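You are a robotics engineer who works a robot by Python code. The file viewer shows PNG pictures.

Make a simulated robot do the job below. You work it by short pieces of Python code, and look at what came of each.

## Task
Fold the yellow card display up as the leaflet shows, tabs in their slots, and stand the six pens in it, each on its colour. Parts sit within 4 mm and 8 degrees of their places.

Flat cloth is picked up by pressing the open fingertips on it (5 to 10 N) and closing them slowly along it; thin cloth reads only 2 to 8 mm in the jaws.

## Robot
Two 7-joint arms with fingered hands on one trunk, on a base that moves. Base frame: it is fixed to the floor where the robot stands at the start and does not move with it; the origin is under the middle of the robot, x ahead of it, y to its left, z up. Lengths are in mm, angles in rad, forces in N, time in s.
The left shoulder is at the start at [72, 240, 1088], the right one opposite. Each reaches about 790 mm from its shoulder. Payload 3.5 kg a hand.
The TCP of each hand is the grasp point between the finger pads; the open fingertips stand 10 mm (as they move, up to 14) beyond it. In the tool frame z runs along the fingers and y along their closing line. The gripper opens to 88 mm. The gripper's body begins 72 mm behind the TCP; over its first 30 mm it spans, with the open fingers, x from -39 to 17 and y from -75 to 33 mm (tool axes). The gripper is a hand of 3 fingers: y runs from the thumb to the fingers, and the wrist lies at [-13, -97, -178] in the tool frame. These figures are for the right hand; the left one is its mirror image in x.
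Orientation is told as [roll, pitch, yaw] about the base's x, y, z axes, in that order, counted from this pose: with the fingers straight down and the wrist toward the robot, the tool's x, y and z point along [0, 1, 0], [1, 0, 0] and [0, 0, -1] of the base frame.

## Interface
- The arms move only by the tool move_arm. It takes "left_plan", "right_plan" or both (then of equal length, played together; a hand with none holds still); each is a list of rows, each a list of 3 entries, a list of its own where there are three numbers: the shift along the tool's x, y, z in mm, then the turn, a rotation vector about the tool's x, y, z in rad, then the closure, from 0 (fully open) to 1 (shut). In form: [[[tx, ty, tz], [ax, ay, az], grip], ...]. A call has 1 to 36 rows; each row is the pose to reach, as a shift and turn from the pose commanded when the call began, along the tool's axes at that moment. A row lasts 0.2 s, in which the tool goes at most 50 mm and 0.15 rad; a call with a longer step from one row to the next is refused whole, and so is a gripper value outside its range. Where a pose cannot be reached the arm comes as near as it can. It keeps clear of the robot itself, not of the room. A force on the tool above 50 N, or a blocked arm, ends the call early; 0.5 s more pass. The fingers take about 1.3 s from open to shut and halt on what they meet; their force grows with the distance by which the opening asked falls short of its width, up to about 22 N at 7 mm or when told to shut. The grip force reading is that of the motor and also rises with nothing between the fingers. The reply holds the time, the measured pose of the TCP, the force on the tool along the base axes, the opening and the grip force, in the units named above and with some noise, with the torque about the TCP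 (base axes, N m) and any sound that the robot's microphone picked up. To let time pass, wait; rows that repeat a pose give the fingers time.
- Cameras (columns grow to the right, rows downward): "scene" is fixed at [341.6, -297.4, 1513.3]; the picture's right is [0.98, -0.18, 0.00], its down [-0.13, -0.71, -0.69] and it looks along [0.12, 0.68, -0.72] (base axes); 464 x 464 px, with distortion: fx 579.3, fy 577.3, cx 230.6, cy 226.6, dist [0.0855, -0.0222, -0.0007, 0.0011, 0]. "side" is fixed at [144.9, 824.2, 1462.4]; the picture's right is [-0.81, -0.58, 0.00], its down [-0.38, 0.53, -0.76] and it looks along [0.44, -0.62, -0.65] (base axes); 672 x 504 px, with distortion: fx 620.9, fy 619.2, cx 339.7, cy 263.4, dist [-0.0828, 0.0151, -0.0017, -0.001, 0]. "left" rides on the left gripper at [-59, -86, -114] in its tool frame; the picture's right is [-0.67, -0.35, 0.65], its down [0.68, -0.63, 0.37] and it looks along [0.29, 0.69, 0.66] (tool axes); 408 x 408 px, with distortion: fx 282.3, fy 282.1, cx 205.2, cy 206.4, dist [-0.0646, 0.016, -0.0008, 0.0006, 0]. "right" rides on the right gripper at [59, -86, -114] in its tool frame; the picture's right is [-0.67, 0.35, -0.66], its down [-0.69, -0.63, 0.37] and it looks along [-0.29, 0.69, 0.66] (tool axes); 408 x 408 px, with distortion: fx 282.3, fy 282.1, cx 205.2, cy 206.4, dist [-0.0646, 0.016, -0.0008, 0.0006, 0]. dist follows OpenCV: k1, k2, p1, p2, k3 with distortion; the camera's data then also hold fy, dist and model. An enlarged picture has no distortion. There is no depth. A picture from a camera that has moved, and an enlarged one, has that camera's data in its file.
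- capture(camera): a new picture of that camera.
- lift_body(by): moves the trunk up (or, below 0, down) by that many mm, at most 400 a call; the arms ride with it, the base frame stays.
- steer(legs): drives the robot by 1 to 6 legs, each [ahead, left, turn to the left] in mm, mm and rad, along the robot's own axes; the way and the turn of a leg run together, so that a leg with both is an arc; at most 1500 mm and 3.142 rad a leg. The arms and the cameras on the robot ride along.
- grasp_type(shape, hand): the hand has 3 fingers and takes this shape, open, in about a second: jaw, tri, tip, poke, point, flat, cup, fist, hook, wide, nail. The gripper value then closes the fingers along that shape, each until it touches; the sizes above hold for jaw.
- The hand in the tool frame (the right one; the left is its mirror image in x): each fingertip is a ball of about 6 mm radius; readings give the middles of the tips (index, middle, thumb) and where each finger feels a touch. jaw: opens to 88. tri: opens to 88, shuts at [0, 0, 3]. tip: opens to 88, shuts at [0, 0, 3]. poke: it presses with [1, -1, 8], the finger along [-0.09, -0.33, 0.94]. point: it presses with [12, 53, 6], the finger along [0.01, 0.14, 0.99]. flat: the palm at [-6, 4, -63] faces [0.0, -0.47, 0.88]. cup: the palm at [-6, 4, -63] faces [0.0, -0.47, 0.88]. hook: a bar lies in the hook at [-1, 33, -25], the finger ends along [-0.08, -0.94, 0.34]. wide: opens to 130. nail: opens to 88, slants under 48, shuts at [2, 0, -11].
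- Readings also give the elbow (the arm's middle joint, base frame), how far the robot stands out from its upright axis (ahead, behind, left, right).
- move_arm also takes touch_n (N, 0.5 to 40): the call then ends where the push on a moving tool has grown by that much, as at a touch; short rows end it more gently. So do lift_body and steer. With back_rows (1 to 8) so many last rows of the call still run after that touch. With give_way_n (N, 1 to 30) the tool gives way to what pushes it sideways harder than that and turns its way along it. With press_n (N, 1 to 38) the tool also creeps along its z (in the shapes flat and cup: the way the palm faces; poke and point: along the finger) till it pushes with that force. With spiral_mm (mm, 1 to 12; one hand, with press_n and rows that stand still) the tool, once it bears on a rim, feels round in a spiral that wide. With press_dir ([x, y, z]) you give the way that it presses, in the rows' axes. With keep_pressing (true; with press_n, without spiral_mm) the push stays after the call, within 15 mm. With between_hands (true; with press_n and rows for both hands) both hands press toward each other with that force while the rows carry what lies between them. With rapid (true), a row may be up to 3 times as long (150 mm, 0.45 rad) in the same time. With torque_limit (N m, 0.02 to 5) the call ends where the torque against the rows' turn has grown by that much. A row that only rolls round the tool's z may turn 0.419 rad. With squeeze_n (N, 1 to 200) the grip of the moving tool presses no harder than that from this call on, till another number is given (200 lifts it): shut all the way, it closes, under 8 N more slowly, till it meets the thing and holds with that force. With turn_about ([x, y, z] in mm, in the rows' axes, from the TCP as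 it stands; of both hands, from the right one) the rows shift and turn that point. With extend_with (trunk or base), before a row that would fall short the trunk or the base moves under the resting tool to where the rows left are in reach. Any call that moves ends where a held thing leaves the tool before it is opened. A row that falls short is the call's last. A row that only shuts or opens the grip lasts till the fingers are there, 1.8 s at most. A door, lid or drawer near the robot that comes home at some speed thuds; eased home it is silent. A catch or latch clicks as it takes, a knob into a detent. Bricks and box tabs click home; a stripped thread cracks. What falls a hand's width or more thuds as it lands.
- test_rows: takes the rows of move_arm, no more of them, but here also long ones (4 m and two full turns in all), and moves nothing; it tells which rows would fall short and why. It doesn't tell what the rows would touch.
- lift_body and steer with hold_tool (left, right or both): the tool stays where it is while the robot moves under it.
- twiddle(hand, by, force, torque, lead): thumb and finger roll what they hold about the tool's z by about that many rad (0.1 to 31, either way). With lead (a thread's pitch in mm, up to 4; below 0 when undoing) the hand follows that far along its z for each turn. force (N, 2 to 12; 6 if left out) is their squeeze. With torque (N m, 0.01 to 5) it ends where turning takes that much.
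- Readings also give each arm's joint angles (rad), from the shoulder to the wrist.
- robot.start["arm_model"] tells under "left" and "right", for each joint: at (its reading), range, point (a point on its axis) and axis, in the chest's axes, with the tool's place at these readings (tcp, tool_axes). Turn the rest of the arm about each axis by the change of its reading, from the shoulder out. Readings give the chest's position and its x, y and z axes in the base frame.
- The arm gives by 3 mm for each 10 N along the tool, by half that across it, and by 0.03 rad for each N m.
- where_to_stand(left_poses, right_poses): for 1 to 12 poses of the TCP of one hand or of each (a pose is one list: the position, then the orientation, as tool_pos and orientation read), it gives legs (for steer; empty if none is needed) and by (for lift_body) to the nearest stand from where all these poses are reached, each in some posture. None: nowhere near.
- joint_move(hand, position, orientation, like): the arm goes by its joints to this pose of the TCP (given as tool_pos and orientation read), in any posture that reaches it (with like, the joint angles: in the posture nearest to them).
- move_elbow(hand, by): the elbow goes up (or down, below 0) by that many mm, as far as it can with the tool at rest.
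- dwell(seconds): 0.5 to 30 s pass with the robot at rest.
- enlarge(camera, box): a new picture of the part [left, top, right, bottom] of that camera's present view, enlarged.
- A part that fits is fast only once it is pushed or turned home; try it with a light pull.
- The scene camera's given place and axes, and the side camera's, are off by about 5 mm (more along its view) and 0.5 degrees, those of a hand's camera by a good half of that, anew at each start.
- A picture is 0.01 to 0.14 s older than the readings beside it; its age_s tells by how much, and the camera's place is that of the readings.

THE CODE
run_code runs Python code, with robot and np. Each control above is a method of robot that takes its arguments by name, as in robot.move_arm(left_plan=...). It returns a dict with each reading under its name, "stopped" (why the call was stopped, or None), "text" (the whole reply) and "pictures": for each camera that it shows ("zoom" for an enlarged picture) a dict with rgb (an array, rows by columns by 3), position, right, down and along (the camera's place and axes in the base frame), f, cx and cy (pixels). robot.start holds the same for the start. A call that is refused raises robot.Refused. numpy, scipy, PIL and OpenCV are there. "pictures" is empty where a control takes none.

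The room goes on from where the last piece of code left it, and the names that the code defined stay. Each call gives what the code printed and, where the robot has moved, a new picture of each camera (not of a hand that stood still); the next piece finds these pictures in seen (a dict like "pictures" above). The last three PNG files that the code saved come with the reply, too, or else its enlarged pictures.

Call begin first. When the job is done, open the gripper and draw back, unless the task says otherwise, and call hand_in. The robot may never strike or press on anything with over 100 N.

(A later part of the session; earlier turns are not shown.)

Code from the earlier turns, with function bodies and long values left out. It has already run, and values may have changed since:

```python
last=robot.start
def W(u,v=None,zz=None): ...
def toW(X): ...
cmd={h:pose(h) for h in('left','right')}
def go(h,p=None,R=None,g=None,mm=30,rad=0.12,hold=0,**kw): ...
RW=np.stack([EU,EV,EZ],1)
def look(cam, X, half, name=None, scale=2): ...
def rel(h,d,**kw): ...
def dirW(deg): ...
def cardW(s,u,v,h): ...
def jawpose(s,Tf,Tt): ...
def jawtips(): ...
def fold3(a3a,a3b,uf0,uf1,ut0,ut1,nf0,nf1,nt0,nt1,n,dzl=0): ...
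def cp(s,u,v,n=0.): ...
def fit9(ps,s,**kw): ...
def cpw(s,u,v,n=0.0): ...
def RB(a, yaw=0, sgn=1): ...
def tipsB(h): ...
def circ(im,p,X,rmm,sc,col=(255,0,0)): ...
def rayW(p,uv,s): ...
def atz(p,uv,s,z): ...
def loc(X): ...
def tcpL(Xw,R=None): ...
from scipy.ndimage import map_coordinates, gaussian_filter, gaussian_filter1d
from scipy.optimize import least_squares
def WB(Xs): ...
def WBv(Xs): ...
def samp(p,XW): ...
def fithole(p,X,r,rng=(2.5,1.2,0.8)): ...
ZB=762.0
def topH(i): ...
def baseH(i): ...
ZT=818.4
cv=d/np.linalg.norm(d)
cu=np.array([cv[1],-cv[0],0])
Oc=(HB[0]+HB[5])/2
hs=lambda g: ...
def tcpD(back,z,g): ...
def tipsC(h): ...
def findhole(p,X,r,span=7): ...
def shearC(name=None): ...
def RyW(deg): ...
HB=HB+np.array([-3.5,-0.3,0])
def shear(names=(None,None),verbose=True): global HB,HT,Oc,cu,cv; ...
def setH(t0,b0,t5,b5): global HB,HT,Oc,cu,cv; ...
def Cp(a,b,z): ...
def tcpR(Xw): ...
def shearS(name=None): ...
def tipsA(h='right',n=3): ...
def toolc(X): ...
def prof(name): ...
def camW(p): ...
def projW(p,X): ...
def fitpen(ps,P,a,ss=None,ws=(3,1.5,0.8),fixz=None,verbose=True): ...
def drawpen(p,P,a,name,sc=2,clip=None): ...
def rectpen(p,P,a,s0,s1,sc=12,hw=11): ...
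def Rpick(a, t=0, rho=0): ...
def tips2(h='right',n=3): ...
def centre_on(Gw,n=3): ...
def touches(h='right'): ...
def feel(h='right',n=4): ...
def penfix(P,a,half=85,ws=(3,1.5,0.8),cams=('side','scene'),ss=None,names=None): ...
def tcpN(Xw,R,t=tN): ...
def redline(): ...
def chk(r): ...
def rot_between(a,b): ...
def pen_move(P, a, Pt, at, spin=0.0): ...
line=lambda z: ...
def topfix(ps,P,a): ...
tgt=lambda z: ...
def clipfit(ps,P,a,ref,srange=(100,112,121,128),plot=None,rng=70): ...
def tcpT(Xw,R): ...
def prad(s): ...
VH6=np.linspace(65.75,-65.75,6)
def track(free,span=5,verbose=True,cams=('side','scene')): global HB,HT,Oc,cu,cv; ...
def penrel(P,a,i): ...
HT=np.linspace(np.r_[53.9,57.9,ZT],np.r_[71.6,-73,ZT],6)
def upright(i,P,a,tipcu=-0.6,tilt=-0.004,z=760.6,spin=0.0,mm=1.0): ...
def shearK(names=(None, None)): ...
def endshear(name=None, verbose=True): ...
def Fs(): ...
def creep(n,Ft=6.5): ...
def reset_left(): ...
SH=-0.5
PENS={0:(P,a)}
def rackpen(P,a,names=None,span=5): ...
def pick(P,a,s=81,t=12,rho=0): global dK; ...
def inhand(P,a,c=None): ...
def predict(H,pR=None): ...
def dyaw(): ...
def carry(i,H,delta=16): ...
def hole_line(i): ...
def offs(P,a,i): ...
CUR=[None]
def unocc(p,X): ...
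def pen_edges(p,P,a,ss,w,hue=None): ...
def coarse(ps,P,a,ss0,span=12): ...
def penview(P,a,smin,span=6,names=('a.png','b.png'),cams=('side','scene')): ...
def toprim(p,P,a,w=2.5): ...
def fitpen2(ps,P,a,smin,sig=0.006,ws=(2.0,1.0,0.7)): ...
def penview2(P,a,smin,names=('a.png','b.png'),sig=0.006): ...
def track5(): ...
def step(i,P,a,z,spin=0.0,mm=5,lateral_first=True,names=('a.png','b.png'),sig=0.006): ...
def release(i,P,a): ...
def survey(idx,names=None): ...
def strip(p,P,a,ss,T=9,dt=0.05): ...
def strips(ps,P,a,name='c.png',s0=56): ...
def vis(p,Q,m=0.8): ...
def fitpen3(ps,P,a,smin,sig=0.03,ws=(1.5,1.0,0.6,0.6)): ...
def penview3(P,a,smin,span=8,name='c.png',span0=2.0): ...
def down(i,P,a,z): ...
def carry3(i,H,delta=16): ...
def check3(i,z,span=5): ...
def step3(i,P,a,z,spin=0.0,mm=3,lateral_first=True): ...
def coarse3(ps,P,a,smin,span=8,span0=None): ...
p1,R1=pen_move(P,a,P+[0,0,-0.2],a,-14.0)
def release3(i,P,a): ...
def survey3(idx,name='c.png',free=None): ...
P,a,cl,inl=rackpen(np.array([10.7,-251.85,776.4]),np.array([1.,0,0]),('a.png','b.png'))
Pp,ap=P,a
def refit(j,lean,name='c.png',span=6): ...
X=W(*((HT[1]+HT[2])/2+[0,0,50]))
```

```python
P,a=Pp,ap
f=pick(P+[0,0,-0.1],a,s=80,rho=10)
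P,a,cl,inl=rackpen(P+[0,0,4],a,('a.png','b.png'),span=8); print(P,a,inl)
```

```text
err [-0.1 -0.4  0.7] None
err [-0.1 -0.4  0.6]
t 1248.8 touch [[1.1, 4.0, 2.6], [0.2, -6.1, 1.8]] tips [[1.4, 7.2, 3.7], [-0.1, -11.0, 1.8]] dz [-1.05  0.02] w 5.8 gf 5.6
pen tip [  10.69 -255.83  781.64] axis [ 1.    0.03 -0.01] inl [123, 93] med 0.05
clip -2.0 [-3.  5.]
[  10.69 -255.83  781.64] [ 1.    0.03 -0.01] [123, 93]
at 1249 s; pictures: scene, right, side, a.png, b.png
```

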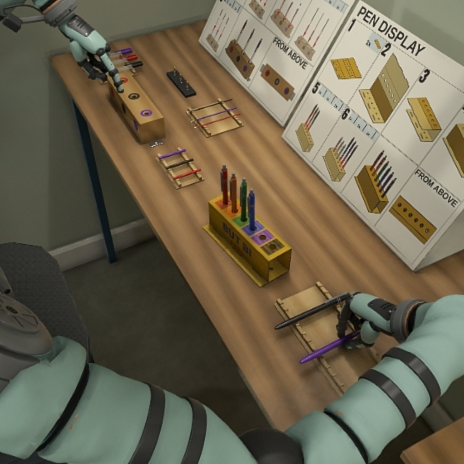

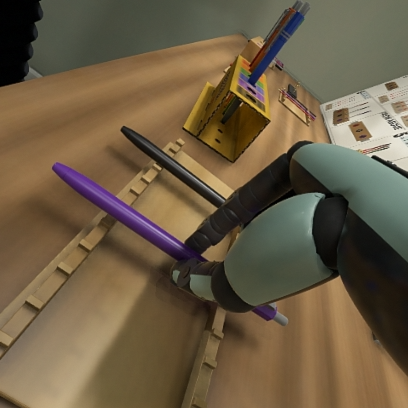

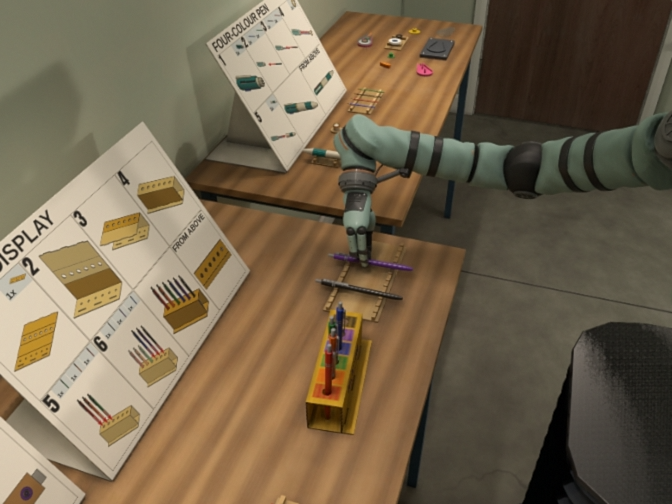

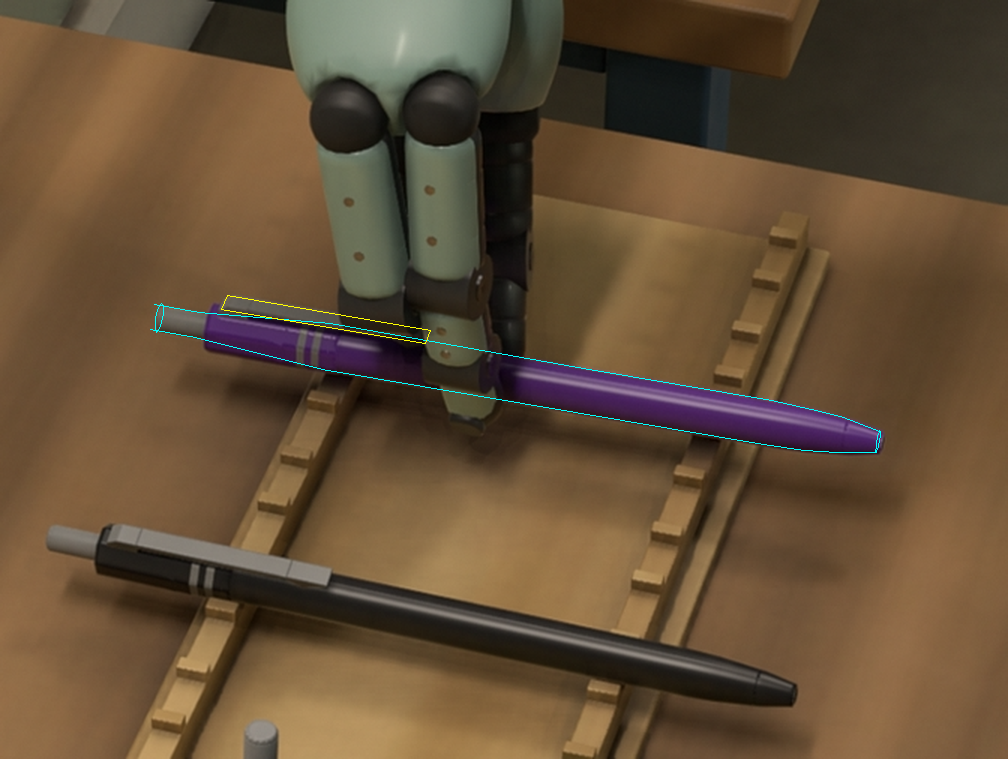

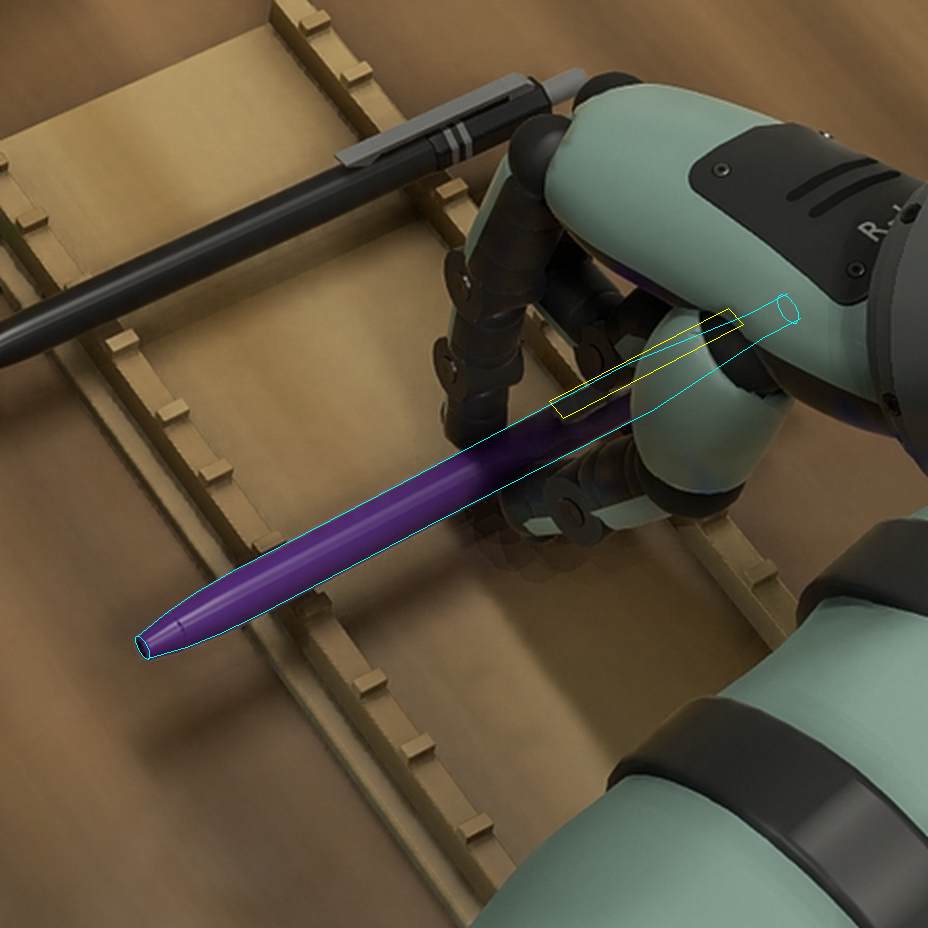

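```python
H=inhand(P,a,None); print(H)
CUR[0]=4
P,a,cl,inl=carry3(4,H,delta=15)
```

```text
(array([79.9 , -8.04, 19.14]), array([-0.98,  0.03, -0.2 ]), None)
[[0.5, 4.0, 3.9], None, [0.7, -5.9, 3.7]] [[1.4, 7.2, 3.7], [-7.5, -2.9, -47.4], [0.8, -10.5, 2.3]] 3.4 [0.456, 0.209, -0.192, 2.168, 1.302, -1.213, -1.567]
display [63.34 -6.73] yaw 7.89 n 1 maxres 0.00
tip [ 63.12 -47.68 834.69] axis [ 2.8 -0.7] inl [267, 156] top res [-0.08  0.08]
  rel base hole: tip [-7.8, -0.28] top [-6.29, -0.9] mid [-5.87, -1.08] tipz 834.69 tilt 1.64
clip 10.5 [37. 10.]
at 1258 s; pictures: scene, right, side, c.png
```

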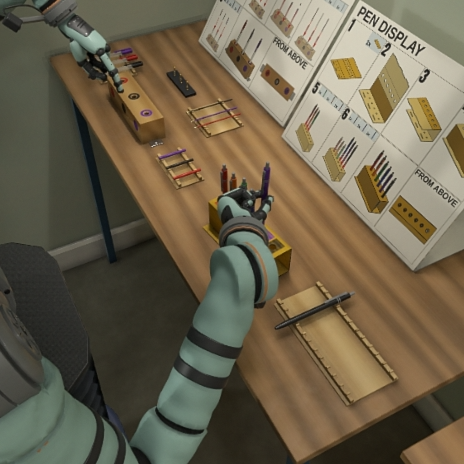

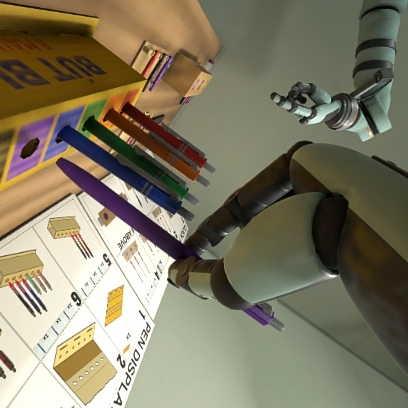

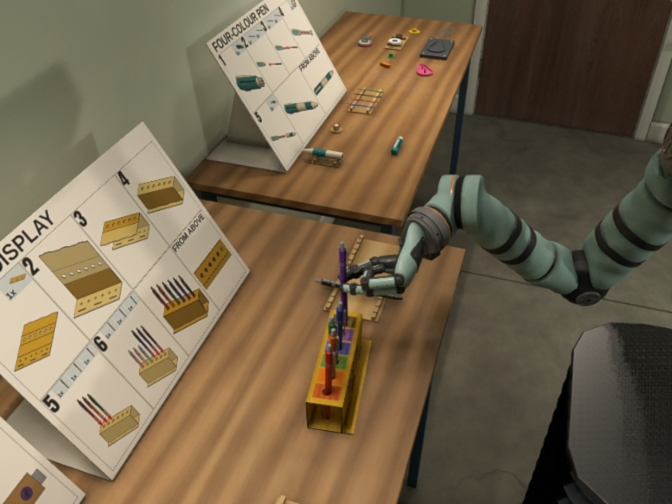

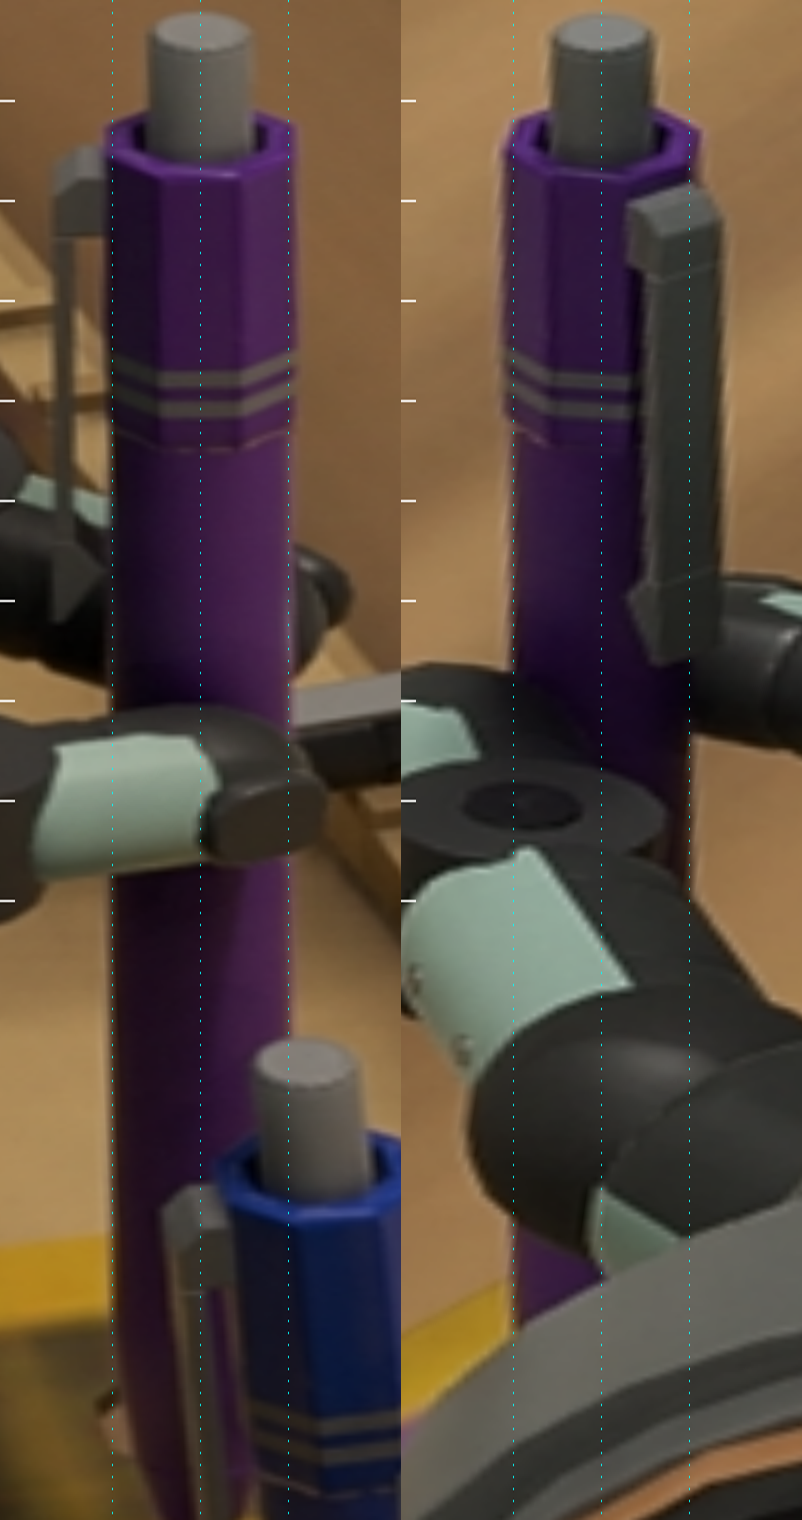

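```python
P,a,cl,inl=step3(4,P,a,823,mm=5); print(offs(P,a,4))
if offs(P,a,4)[0]<2.5 and min(inl)>60:
    P,a,cl,inl=step3(4,P,a,785,mm=6); print(offs(P,a,4))
```

```text
tip [ 69.45 -46.8  824.08] axis [-2.4  2.3] inl [172, 161] top res [-0.27  0.14]
  rel base hole: tip [1.86, -2.69] top [0.68, -1.23] mid [0.34, -0.82] tipz 824.08 tilt 1.89
  clip 9.0 [33.5  9.5] touch [[1.4, 3.3, 3.5], None, [0.7, -6.1, 3.0]] [[1.4, 7.2, 3.7], [-7.5, -2.9, -47.4], [-0.4, -11.6, 2.1]] F [-0.4, 0.3, 0.6] disp [63.34 -6.74] 7.89
(np.float64(1.6873409205380074), np.float64(3.2401544943768794))
tip [ 71.39 -50.38 784.56] axis [-3.2  3.9] inl [114, 121] top res [-0.07  0.06]
  rel base hole: tip [1.57, -3.58] top [0.05, -1.11] mid [-0.38, -0.42] tipz 784.56 tilt 2.91
  clip 14.0 [-11.   14.5] touch [[1.2, 2.7, 3.7], None, [-0.2, -7.3, 3.6]] [[0.6, 5.6, 3.4], [-7.5, -2.9, -47.4], [-0.4, -11.6, 2.1]] F [-0.8, 0.2, -0.4] disp [64.69 -8.9 ] 7.89
(np.float64(1.2182060334379383), np.float64(3.859633317879073))
at 1263 s; pictures: scene, right, side, c.png
```

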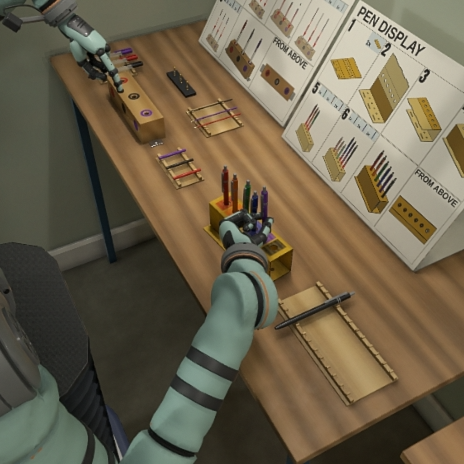

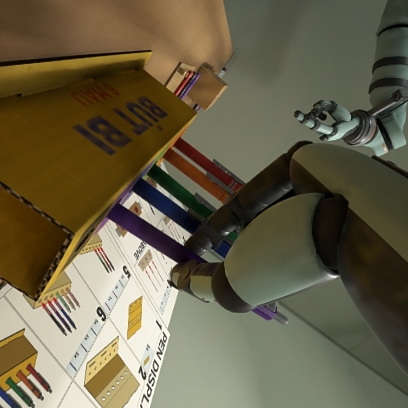

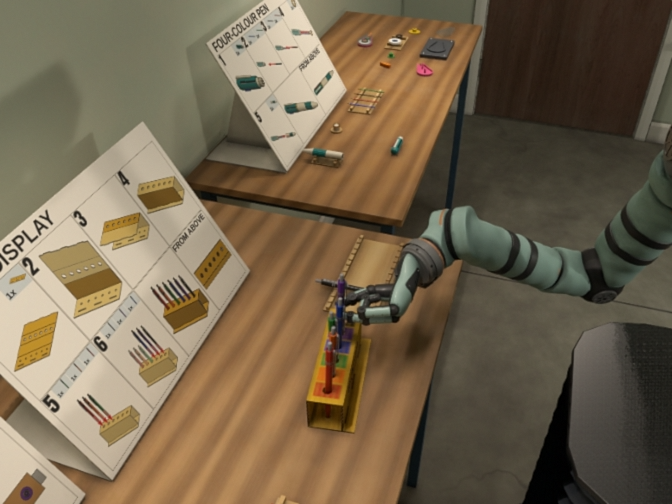

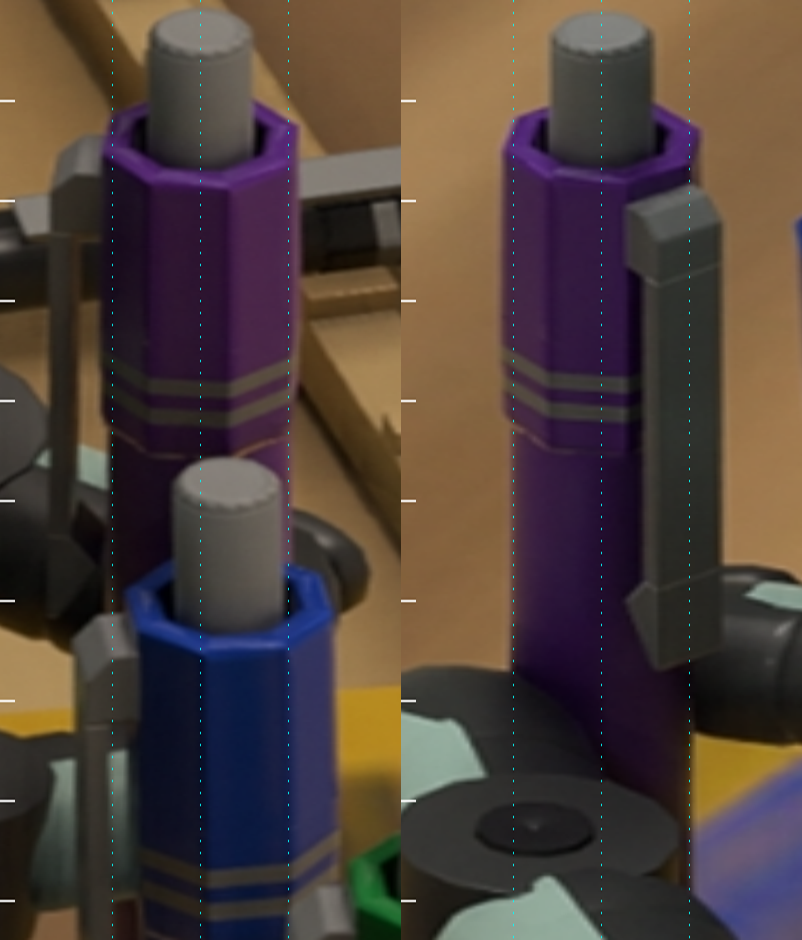

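```python
def edgeyaw(cam='side',verbose=True):
    c=HT.mean(0); p=look(cam,W(*c),100 if cam=='side' else 90)
    b=np.arange(-72,72,2.0); t=np.arange(16,34,0.05)
    G=c+b[:,None,None]*cv+t[None,:,None]*cu
    I=samp(p,G); y=(I[...,1]-I[...,2])/(I.sum(-1)+10)
    g=-gaussian_filter1d(y,6,axis=1,order=1,mode='nearest'); k=g.argmax(1); tt=t[k]
    ok=vis(p,G[np.arange(len(b)),k],1.5)
    so=least_squares(lambda x:(x[0]+x[1]*b-tt)[ok],[np.median(tt[ok]),0],loss='cauchy',f_scale=0.2)
    if verbose: print(cam,'edge',so.x[0].round(2),'dyaw %.2f'%(-np.degrees(so.x[1])),'inl',(abs(so.fun)<0.3).sum(),len(b))
    return -so.x[1],so.x[0]
edgeyaw('side'); edgeyaw('scene')
```

```text
side edge 23.51 dyaw 0.43 inl 67 72
scene edge 23.13 dyaw 0.47 inl 23 72
at 1263 s; pictures: 2108_zoom.png, 2110_zoom.png
```

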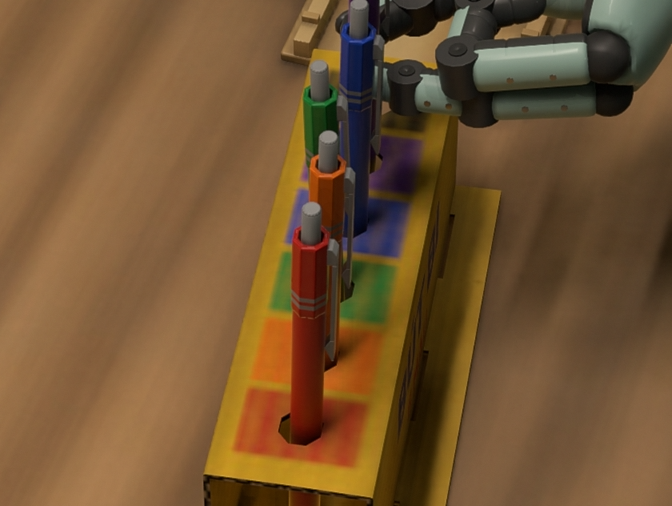

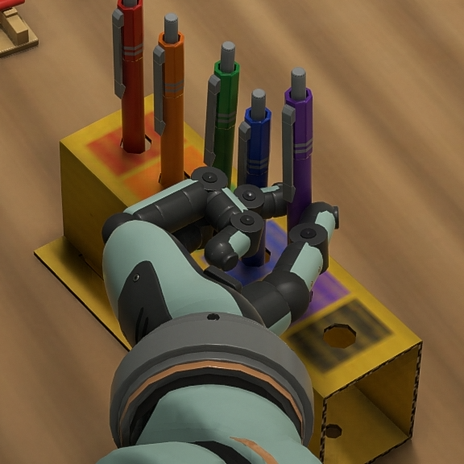

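```python
def setdisp(c,th):
    global HT,HB,cu,cv,Oc
    cu=np.array([np.cos(th),np.sin(th),0]); cv=np.array([-cu[1],cu[0],0])
    HT=np.array([np.r_[c[:2]+VH6[i]*cv[:2],ZT] for i in range(6)]); HB=HT-SH*cu; HB[:,2]=ZB; Oc=HB.mean(0)*[1,1,0]
def endedge(cam,sg):
    c=HT.mean(0); p=look(cam,W(*(c+cv*sg*78)),40)
    a_=np.arange(-20,20.1,1.0); t=np.arange(72,92,0.05)
    G=c+a_[:,None,None]*cu+sg*t[None,:,None]*cv
    I=np.median(samp(p,G),0); g=-gaussian_filter1d(np.sqrt(I[:,0]+I[:,1]),4,order=1,mode='nearest')
    t0=76 ; g[t<t0]=0
    return t[g.argmax()]
d,o=edgeyaw('side'); th=np.radians(dyaw())+d; c5=HT[5].copy()
setdisp(c5-VH6[5]*np.array([-np.sin(th),np.cos(th),0]),th)
d,E0=edgeyaw('side'); B0=endedge('side',1); B1=endedge('scene',-1); print(E0,B0,B1,Oc,dyaw())
def track2(verbose=True):
    for k in range(2):
        d,o=edgeyaw('side',False); b=endedge('side',1)-B0
        setdisp(HT.mean(0)+cu*(o-E0)+cv*b,np.radians(dyaw())+d)
    if verbose: print('display',Oc[:2].round(2),'yaw %.2f'%dyaw(),'check',round(B1-endedge('scene',-1),2))
def check3(i,z,span=6):
    track2(False); ln,at=hole_line(i)
    P,a,ps,inl=penview3(ln(z),at,66 if z<820 else 20,span=span,span0=3.0); penrel(P,a,i)
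    cl=clipfit(ps,P,a,-cu); print('  clip',cl[0],cl[2],'touch',last.get('right_touch'),last['right_fingertips'],'F',Fs()[1],'disp',Oc[:2].round(2),round(dyaw(),2))
    return P,a,cl,inl
track2()
P,a,cl,inl=step3(4,P,a,764.2,mm=5); print(offs(P,a,4))
```

```text
side edge 23.51 dyaw 0.43 inl 67 72
side edge 24.01 dyaw -0.00 inl 66 72
24.01031867889176 86.24999999999919 85.79999999999922 [64.21 -8.96  0.  ] 8.320142633899394
display [64.2  -8.96] yaw 8.32 check 0.0
tip [ 67.88 -48.67 763.78] axis [0.9 0.8] inl [84, 120] top res [-1.64  0.02]
  rel base hole: tip [-2.15, -0.04] top [-1.6, 0.36] mid [-1.44, 0.47] tipz 763.78 tilt 0.68
  clip 14.0 [11.5 14.5] touch [[1.0, 2.6, 2.5], None, [-0.1, -6.0, 1.9]] [[0.9, 6.7, 2.9], [-7.5, -2.9, -47.4], [-0.4, -11.6, 2.1]] F [1.7, 0.3, 0.2] disp [64.28 -9.31] 8.3
(np.float64(1.1519784989506987), np.float64(2.1367360186008195))
at 1265 s; pictures: scene, right, side, c.png
```

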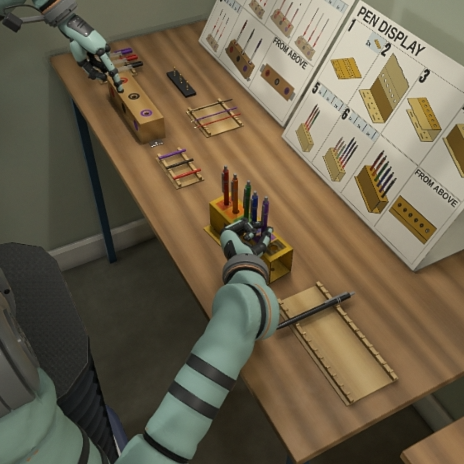

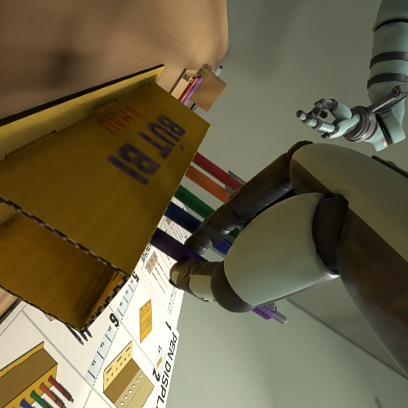

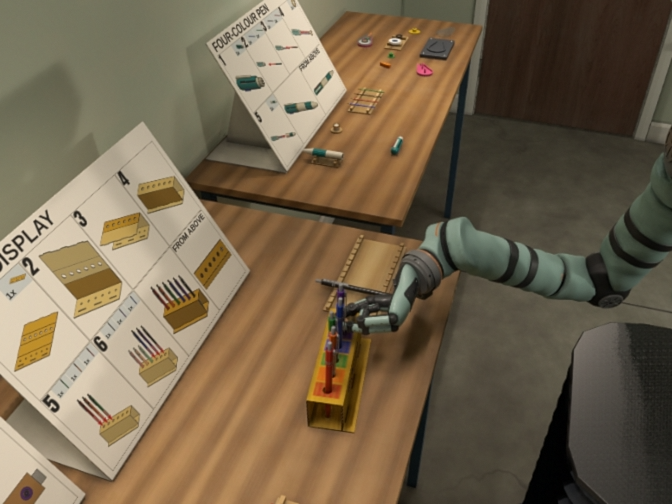

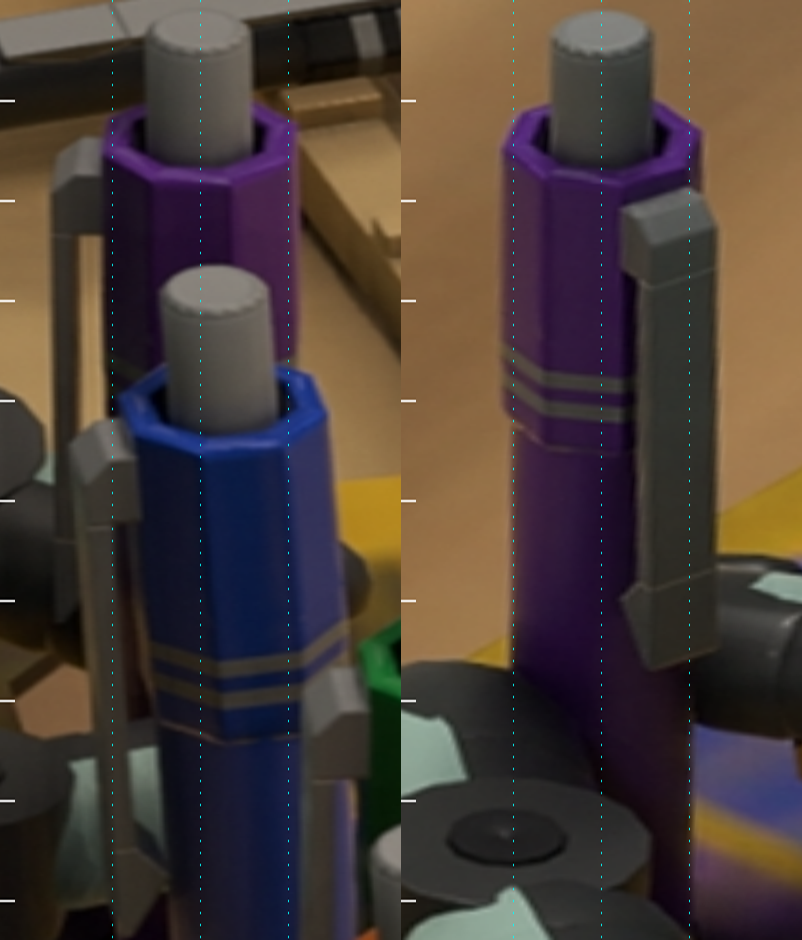

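```python
for k in range(3):
    if offs(P,a,4)[1]<0.8: break
    P,a,cl,inl=step3(4,P,a,763.6,lateral_first=False); print(offs(P,a,4))
if offs(P,a,4)[1]<0.8:
    chk(rel('right',[0,0,760.7-P[2]],mm=1.1,hold=2,touch_n=4))
    P,a,cl,inl=check3(4,760.7,span=7); print(offs(P,a,4))
```

```text
tip [ 69.95 -48.18 764.87] axis [-1.2 -0.3] inl [87, 121] top res [-0.06  0.64]
  rel base hole: tip [0.05, 0.17] top [-0.64, 0.11] mid [-0.83, 0.1] tipz 764.87 tilt 0.69
  clip 14.0 [-13.   14.5] touch [[1.4, 3.0, 2.3], None, [0.7, -6.2, 1.9]] [[0.9, 6.7, 2.9], [-7.5, -2.9, -47.4], [-0.4, -11.6, 2.1]] F [0.6, 0.0, 0.4] disp [64.27 -9.31] 8.3
(np.float64(0.18320966334454084), np.float64(0.17289922181447492))
tip [ 69.61 -48.26 760.19] axis [-0.8  0.1] inl [81, 121] top res [-0.1   0.11]
  rel base hole: tip [-0.36, 0.14] top [-0.81, 0.25] mid [-0.94, 0.28] tipz 760.19 tilt 0.47
  clip 14.0 [12. 14.] touch [[0.7, 2.7, 3.2], None, [-0.4, -5.6, 1.8]] [[0.9, 6.7, 2.9], [-7.5, -2.9, -47.4], [-0.4, -11.6, 2.1]] F [-0.3, 0.1, 0.1] disp [64.28 -9.31] 8.3
(np.float64(0.4028494113461571), np.float64(0.3901739628289399))
at 1268 s; pictures: scene, right, side, c.png
```

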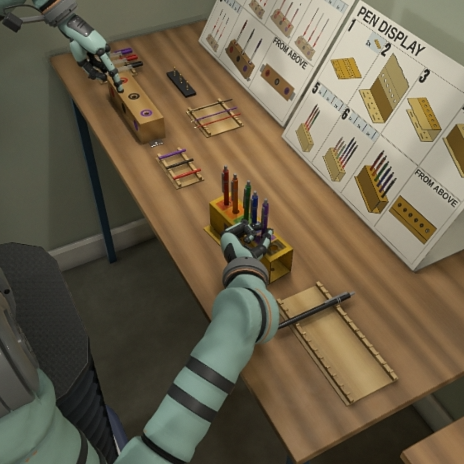

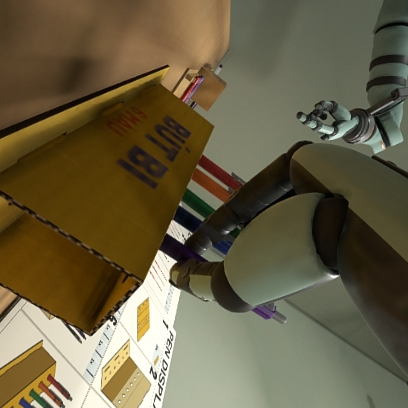

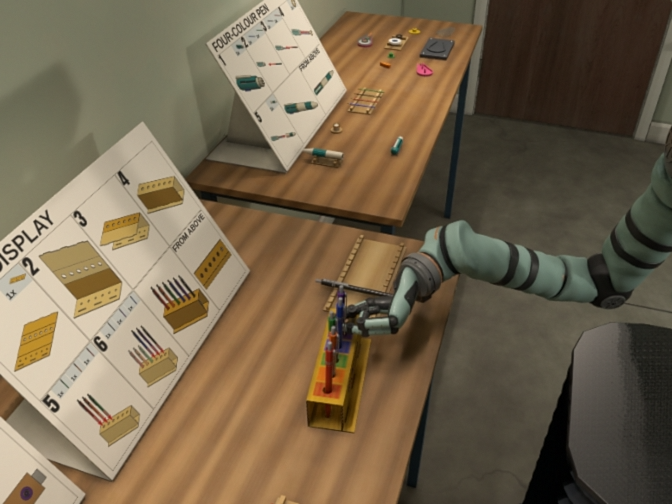

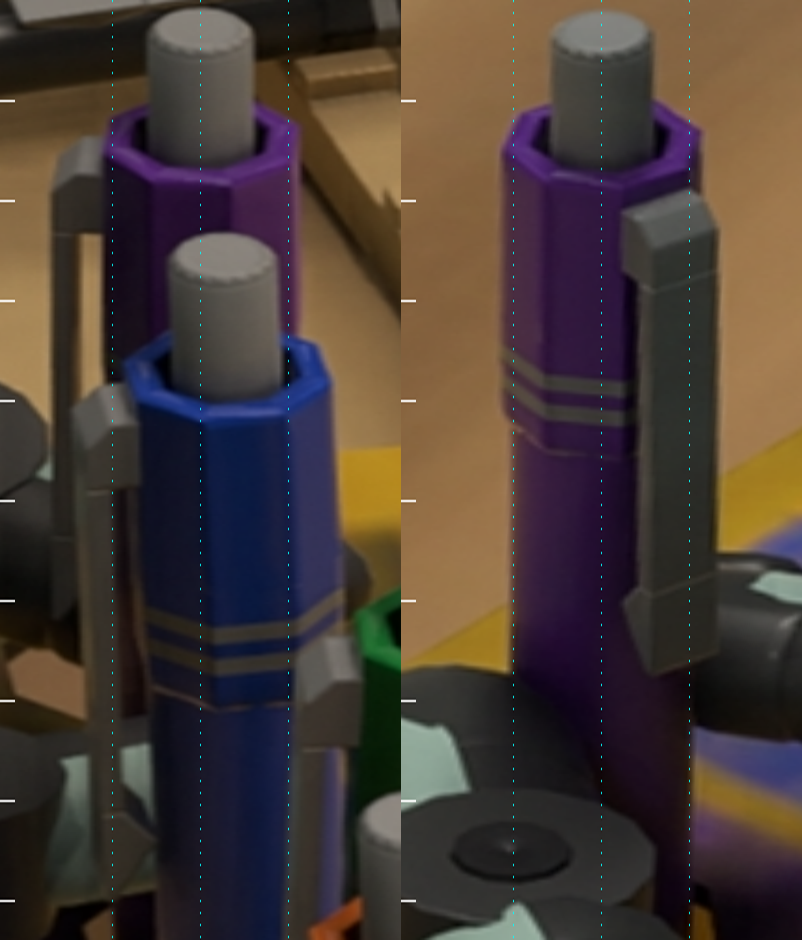

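```python
p1,R1=pen_move(P,a,P+[0,0,0.3],a,-12.5); chk(go('right',p1,R1,mm=2,rad=0.03,hold=2,touch_n=4))
P,a,cl,inl=check3(4,760.5,span=7); print(offs(P,a,4))
```

```text
tip [ 70.14 -46.66 760.49] axis [-0.8 -1.9] inl [78, 117] top res [-2.45  0.02]
  rel base hole: tip [-0.02, 0.78] top [-0.63, -0.21] mid [-0.8, -0.48] tipz 760.49 tilt 1.17
  clip -6.0 [-14.  -5.] touch [[1.2, 4.2, 3.4], None, [0.0, -5.0, 1.9]] [[0.9, 6.7, 2.9], [-7.5, -2.9, -47.4], [-0.4, -9.9, 2.4]] F [0.5, 0.3, 0.5] disp [64.3  -8.44] 8.7
(np.float64(0.25238561914653773), np.float64(0.7610947191001831))
at 1270 s; pictures: scene, right, side, c.png
```

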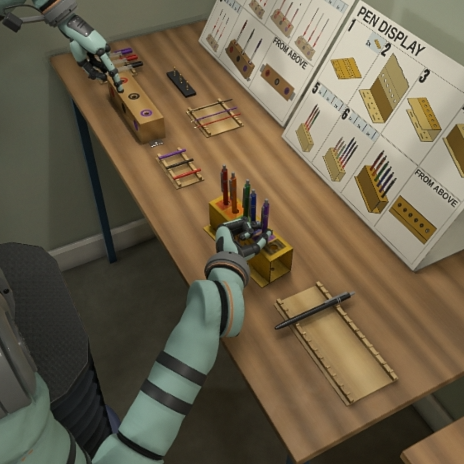

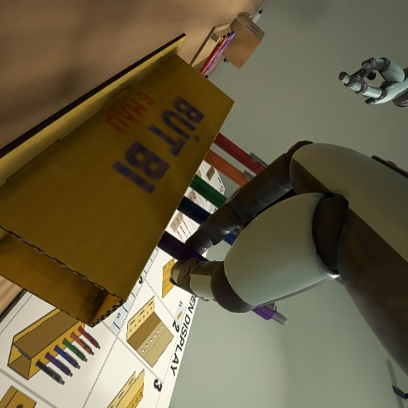

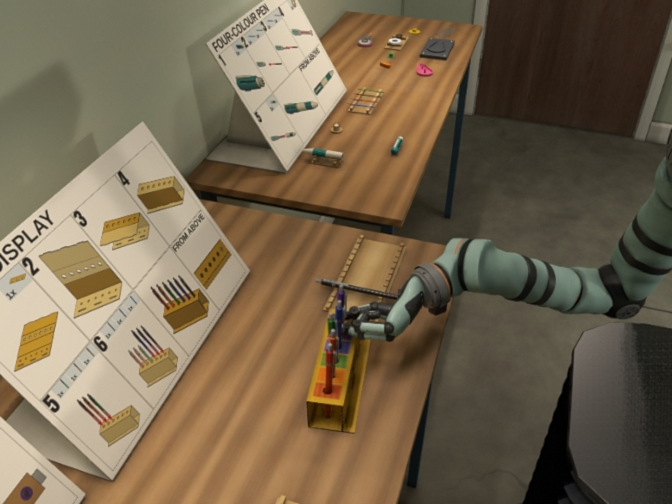

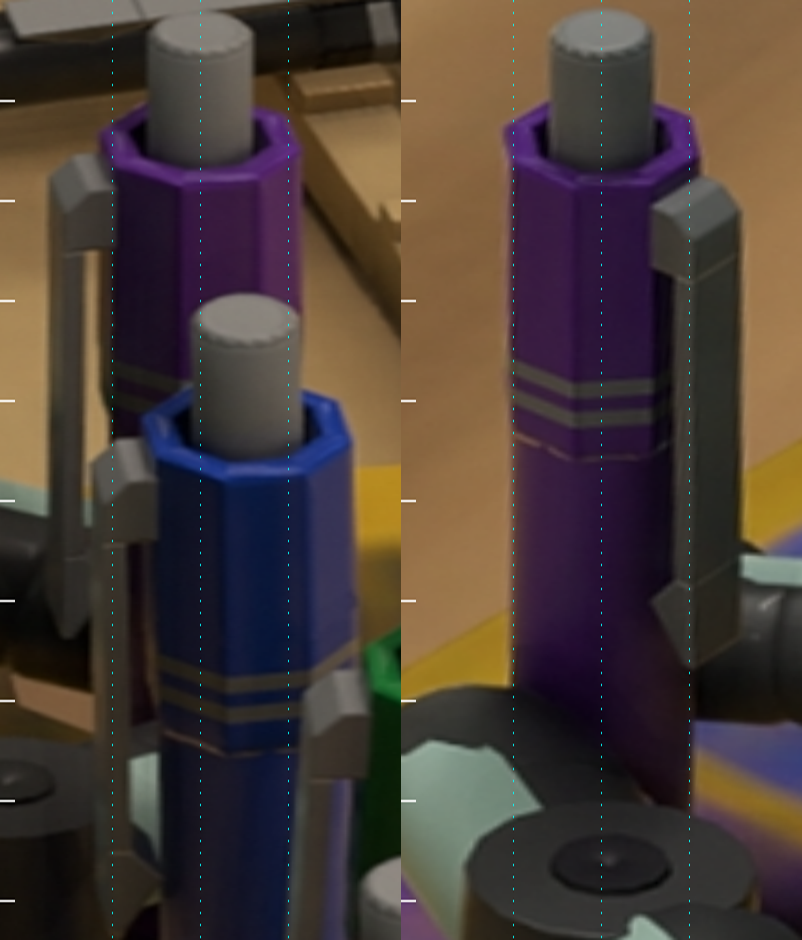

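```python
p1,R1=pen_move(P,a,P-cu*0.3,a,5.5); chk(go('right',p1,R1,mm=2,rad=0.03,hold=2,touch_n=4))
P,a,cl,inl=check3(4,760.5,span=7); print(offs(P,a,4))
if abs(cl[2][1])<3.5 and P[2]<761.2:
    r=go('right',g=0.85,hold=3); release3(4,P,a)
    P,a,cl,inl=rackpen(np.array([10.7,-186.5,776.4]),np.array([1.,0,0]),('a.png','b.png'))
    Pk,ak=P,a
    go('right',W(95,-200,890),RB(-12))
    track2()
```

```text
tip [ 70.32 -46.78 760.75] axis [-0.9 -1.7] inl [88, 125] top res [-2.42  0.02]
  rel base hole: tip [0.15, 0.64] top [-0.5, -0.26] mid [-0.69, -0.52] tipz 760.75 tilt 1.12
  clip 9.0 [33.5  2. ] touch [[0.3, 3.1, 2.8], None, [0.0, -6.1, 1.7]] [[0.9, 6.7, 2.9], [-7.5, -2.9, -47.4], [-0.4, -9.9, 2.4]] F [-0.9, 1.1, 0.4] disp [64.3  -8.44] 8.7
(np.float64(0.2711710868192633), np.float64(0.6412835484072305))
None 14.5 [[-0.7, 11.8, 2.7], [-6.8, -4.3, -38.5], [0.3, -13.8, 2.2]]
pen tip [  10.7  -186.44  776.34] axis [1. 0. 0.] inl [133, 138] med 0.05
clip -16.0 [-48.5 -16.5]
display [64.3  -8.44] yaw 8.71 check -0.2
at 1281 s; pictures: scene, right, side, c.png, a.png, b.png
```

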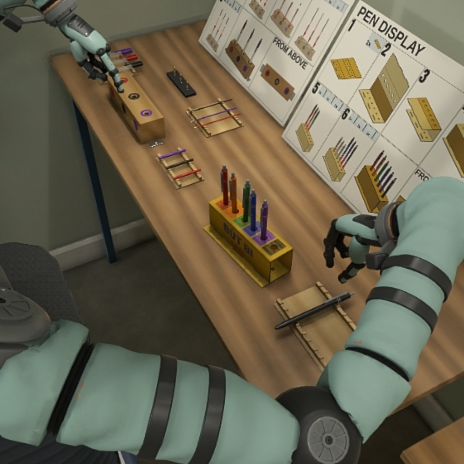

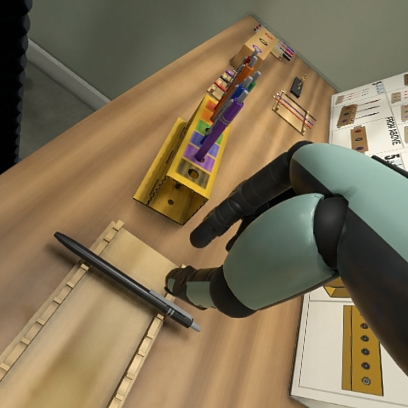

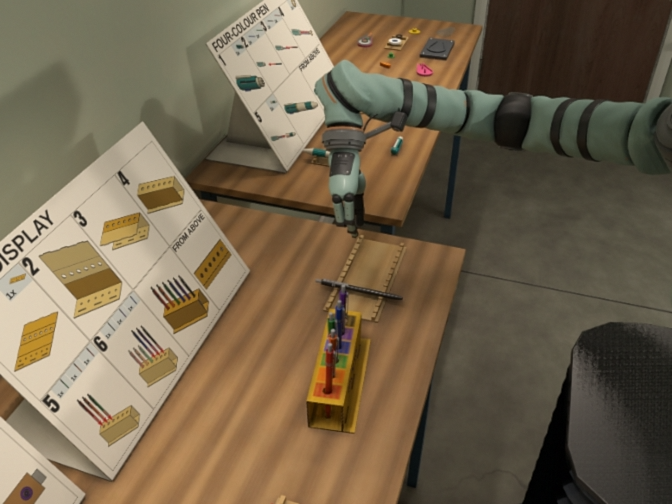

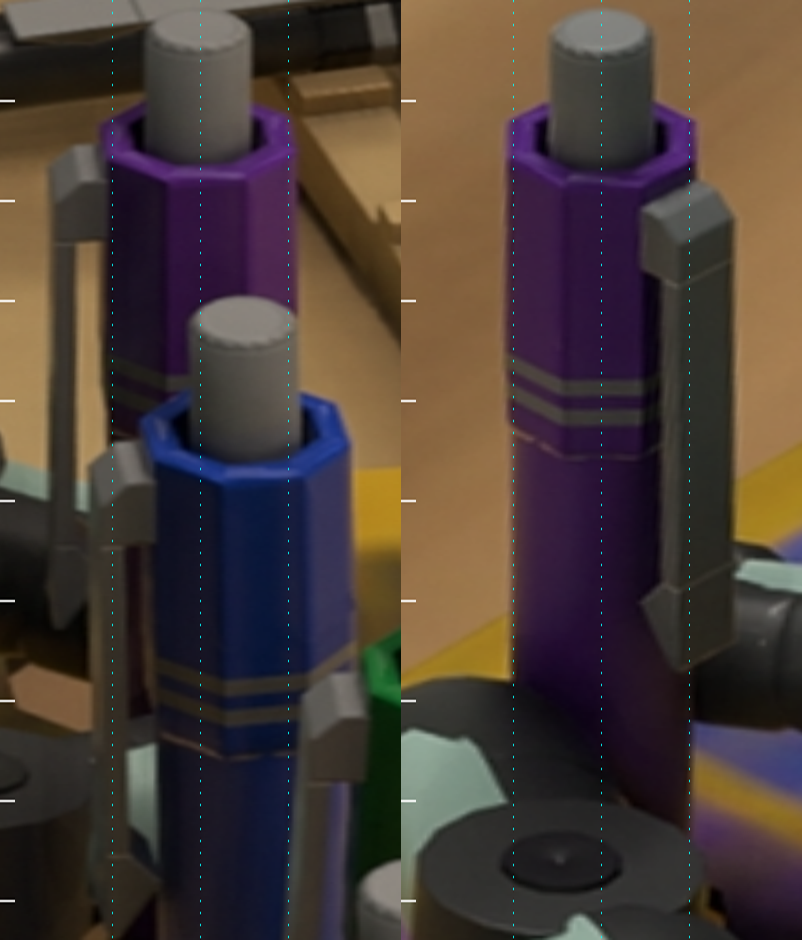

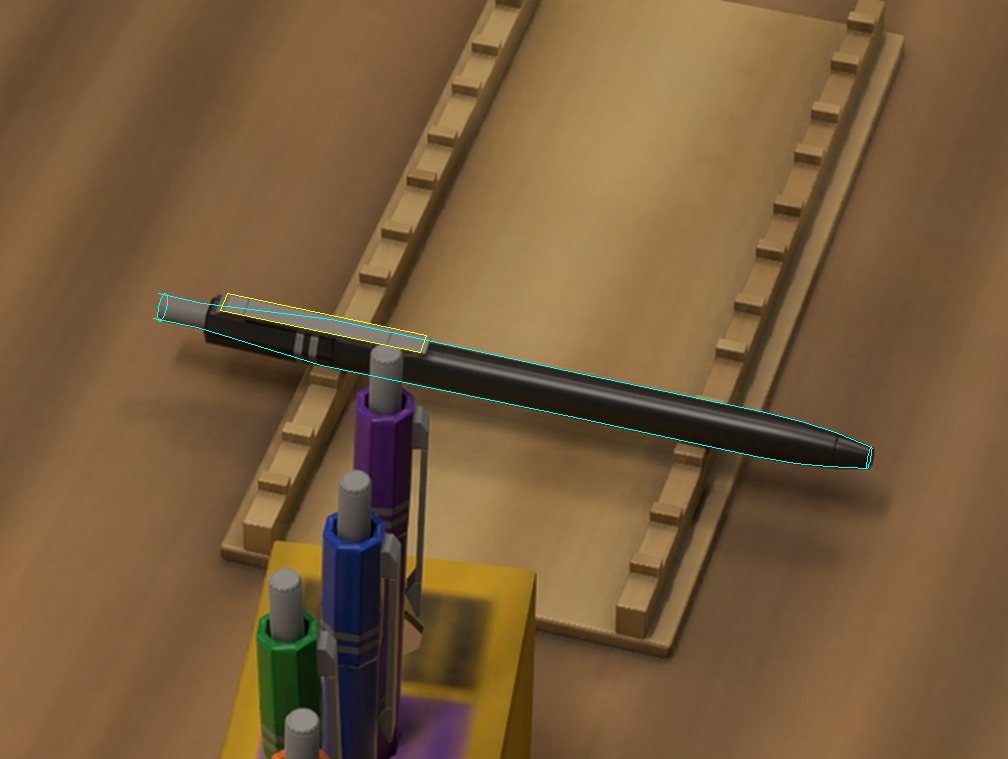

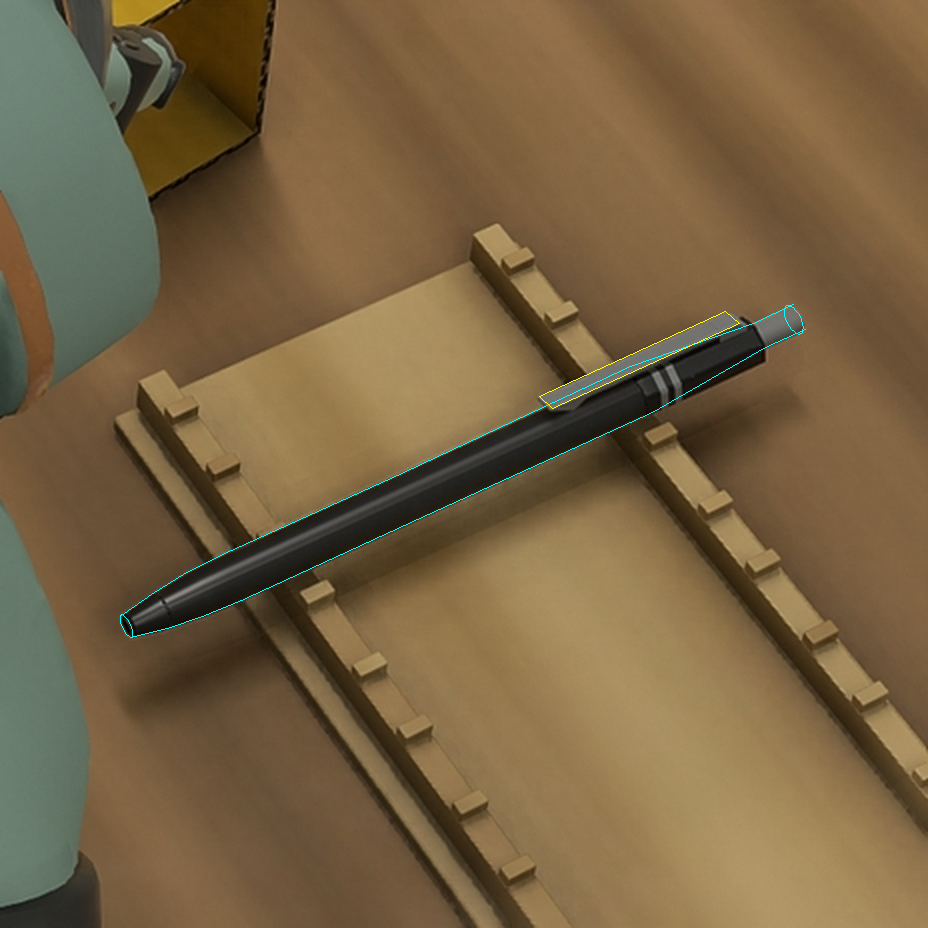

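```python
def survey4(idx,show=None):
    track2(); old=dict(PENS)
    for j in idx:
        CUR[0]=j; P0=np.r_[HB[j][:2],760.2]; up=np.array([0,0,1.])
        ps=[look(cam,W(*(P0+up*104)),58*(1.2 if cam=='side' else 1)) for cam in ('side','scene')]
        best=None
        for lu,lv in ((-0.035,0),(0.03,0),(0,0.03),(0,-0.03),(0,0)):
            a0=up+lu*cu+lv*cv; a0/=np.linalg.norm(a0)
            try:
                P,a=coarse3(ps,P0,a0,62,5,2.2); P,a,inl,rt=fitpen3(ps,P,a,62,ws=(1.2,0.8,0.6,0.6))
            except Exception as e: continue
            o=offs(P,a,j); sc=sum(inl)-25*max(0,o[0]-2.4)-15*max(0,o[1]-2.0)-10*min(abs(rt).sum(),2)
            if best is None or sc>best[0]: best=(sc,P,a,inl,rt)
        sc,P,a,inl,rt=best; PENS[j]=(P,a)
        cl=clipfit(ps,P,a,-cu); print(j,'inl',inl,rt.round(2),'clip',cl[2]); penrel(P,a,j)
        if show and j in show: strips(ps,P,a,show[j])
    CUR[0]=None
for j in range(5):
    Pj,aj=PENS[j]; PENS[j]=(np.r_[HB[j][:2],760.2],aj)
survey4([0,1,2,3,4],{4:'c.png',3:'b.png'})
look('scene',W(*(HT.mean(0)+[0,0,20])),105,'a.png');
```

```text
display [64.29 -8.44] yaw 8.71 check -0.2
0 inl [173, 146] [-0.49  0.07] clip [ 9.5 -0.5]
  rel base hole: tip [0.01, -1.13] top [-1.87, -0.92] mid [-2.39, -0.86] tipz 759.84 tilt 1.89
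1 inl [50, 156] [-0.35  0.09] clip [8.5 1. ]
  rel base hole: tip [-0.06, -0.84] top [-1.83, 0.3] mid [-2.33, 0.62] tipz 759.96 tilt 2.11
2 inl [70, 74] [-0.08  0.07] clip [-12.   3.]
  rel base hole: tip [0.12, 0.01] top [1.29, -0.34] mid [1.62, -0.44] tipz 760.17 tilt 1.23
3 inl [104, 156] [-0.08  0.07] clip [1. 5.]
  rel base hole: tip [-0.48, -0.56] top [-1.89, 0.48] mid [-2.29, 0.77] tipz 760.28 tilt 1.76
4 inl [66, 150] [-0.05  0.05] clip [8.  4.5]
  rel base hole: tip [-0.74, -0.25] top [-2.12, -0.89] mid [-2.51, -1.06] tipz 760.04 tilt 1.53
at 1281 s; pictures: b.png, c.png, a.png
```

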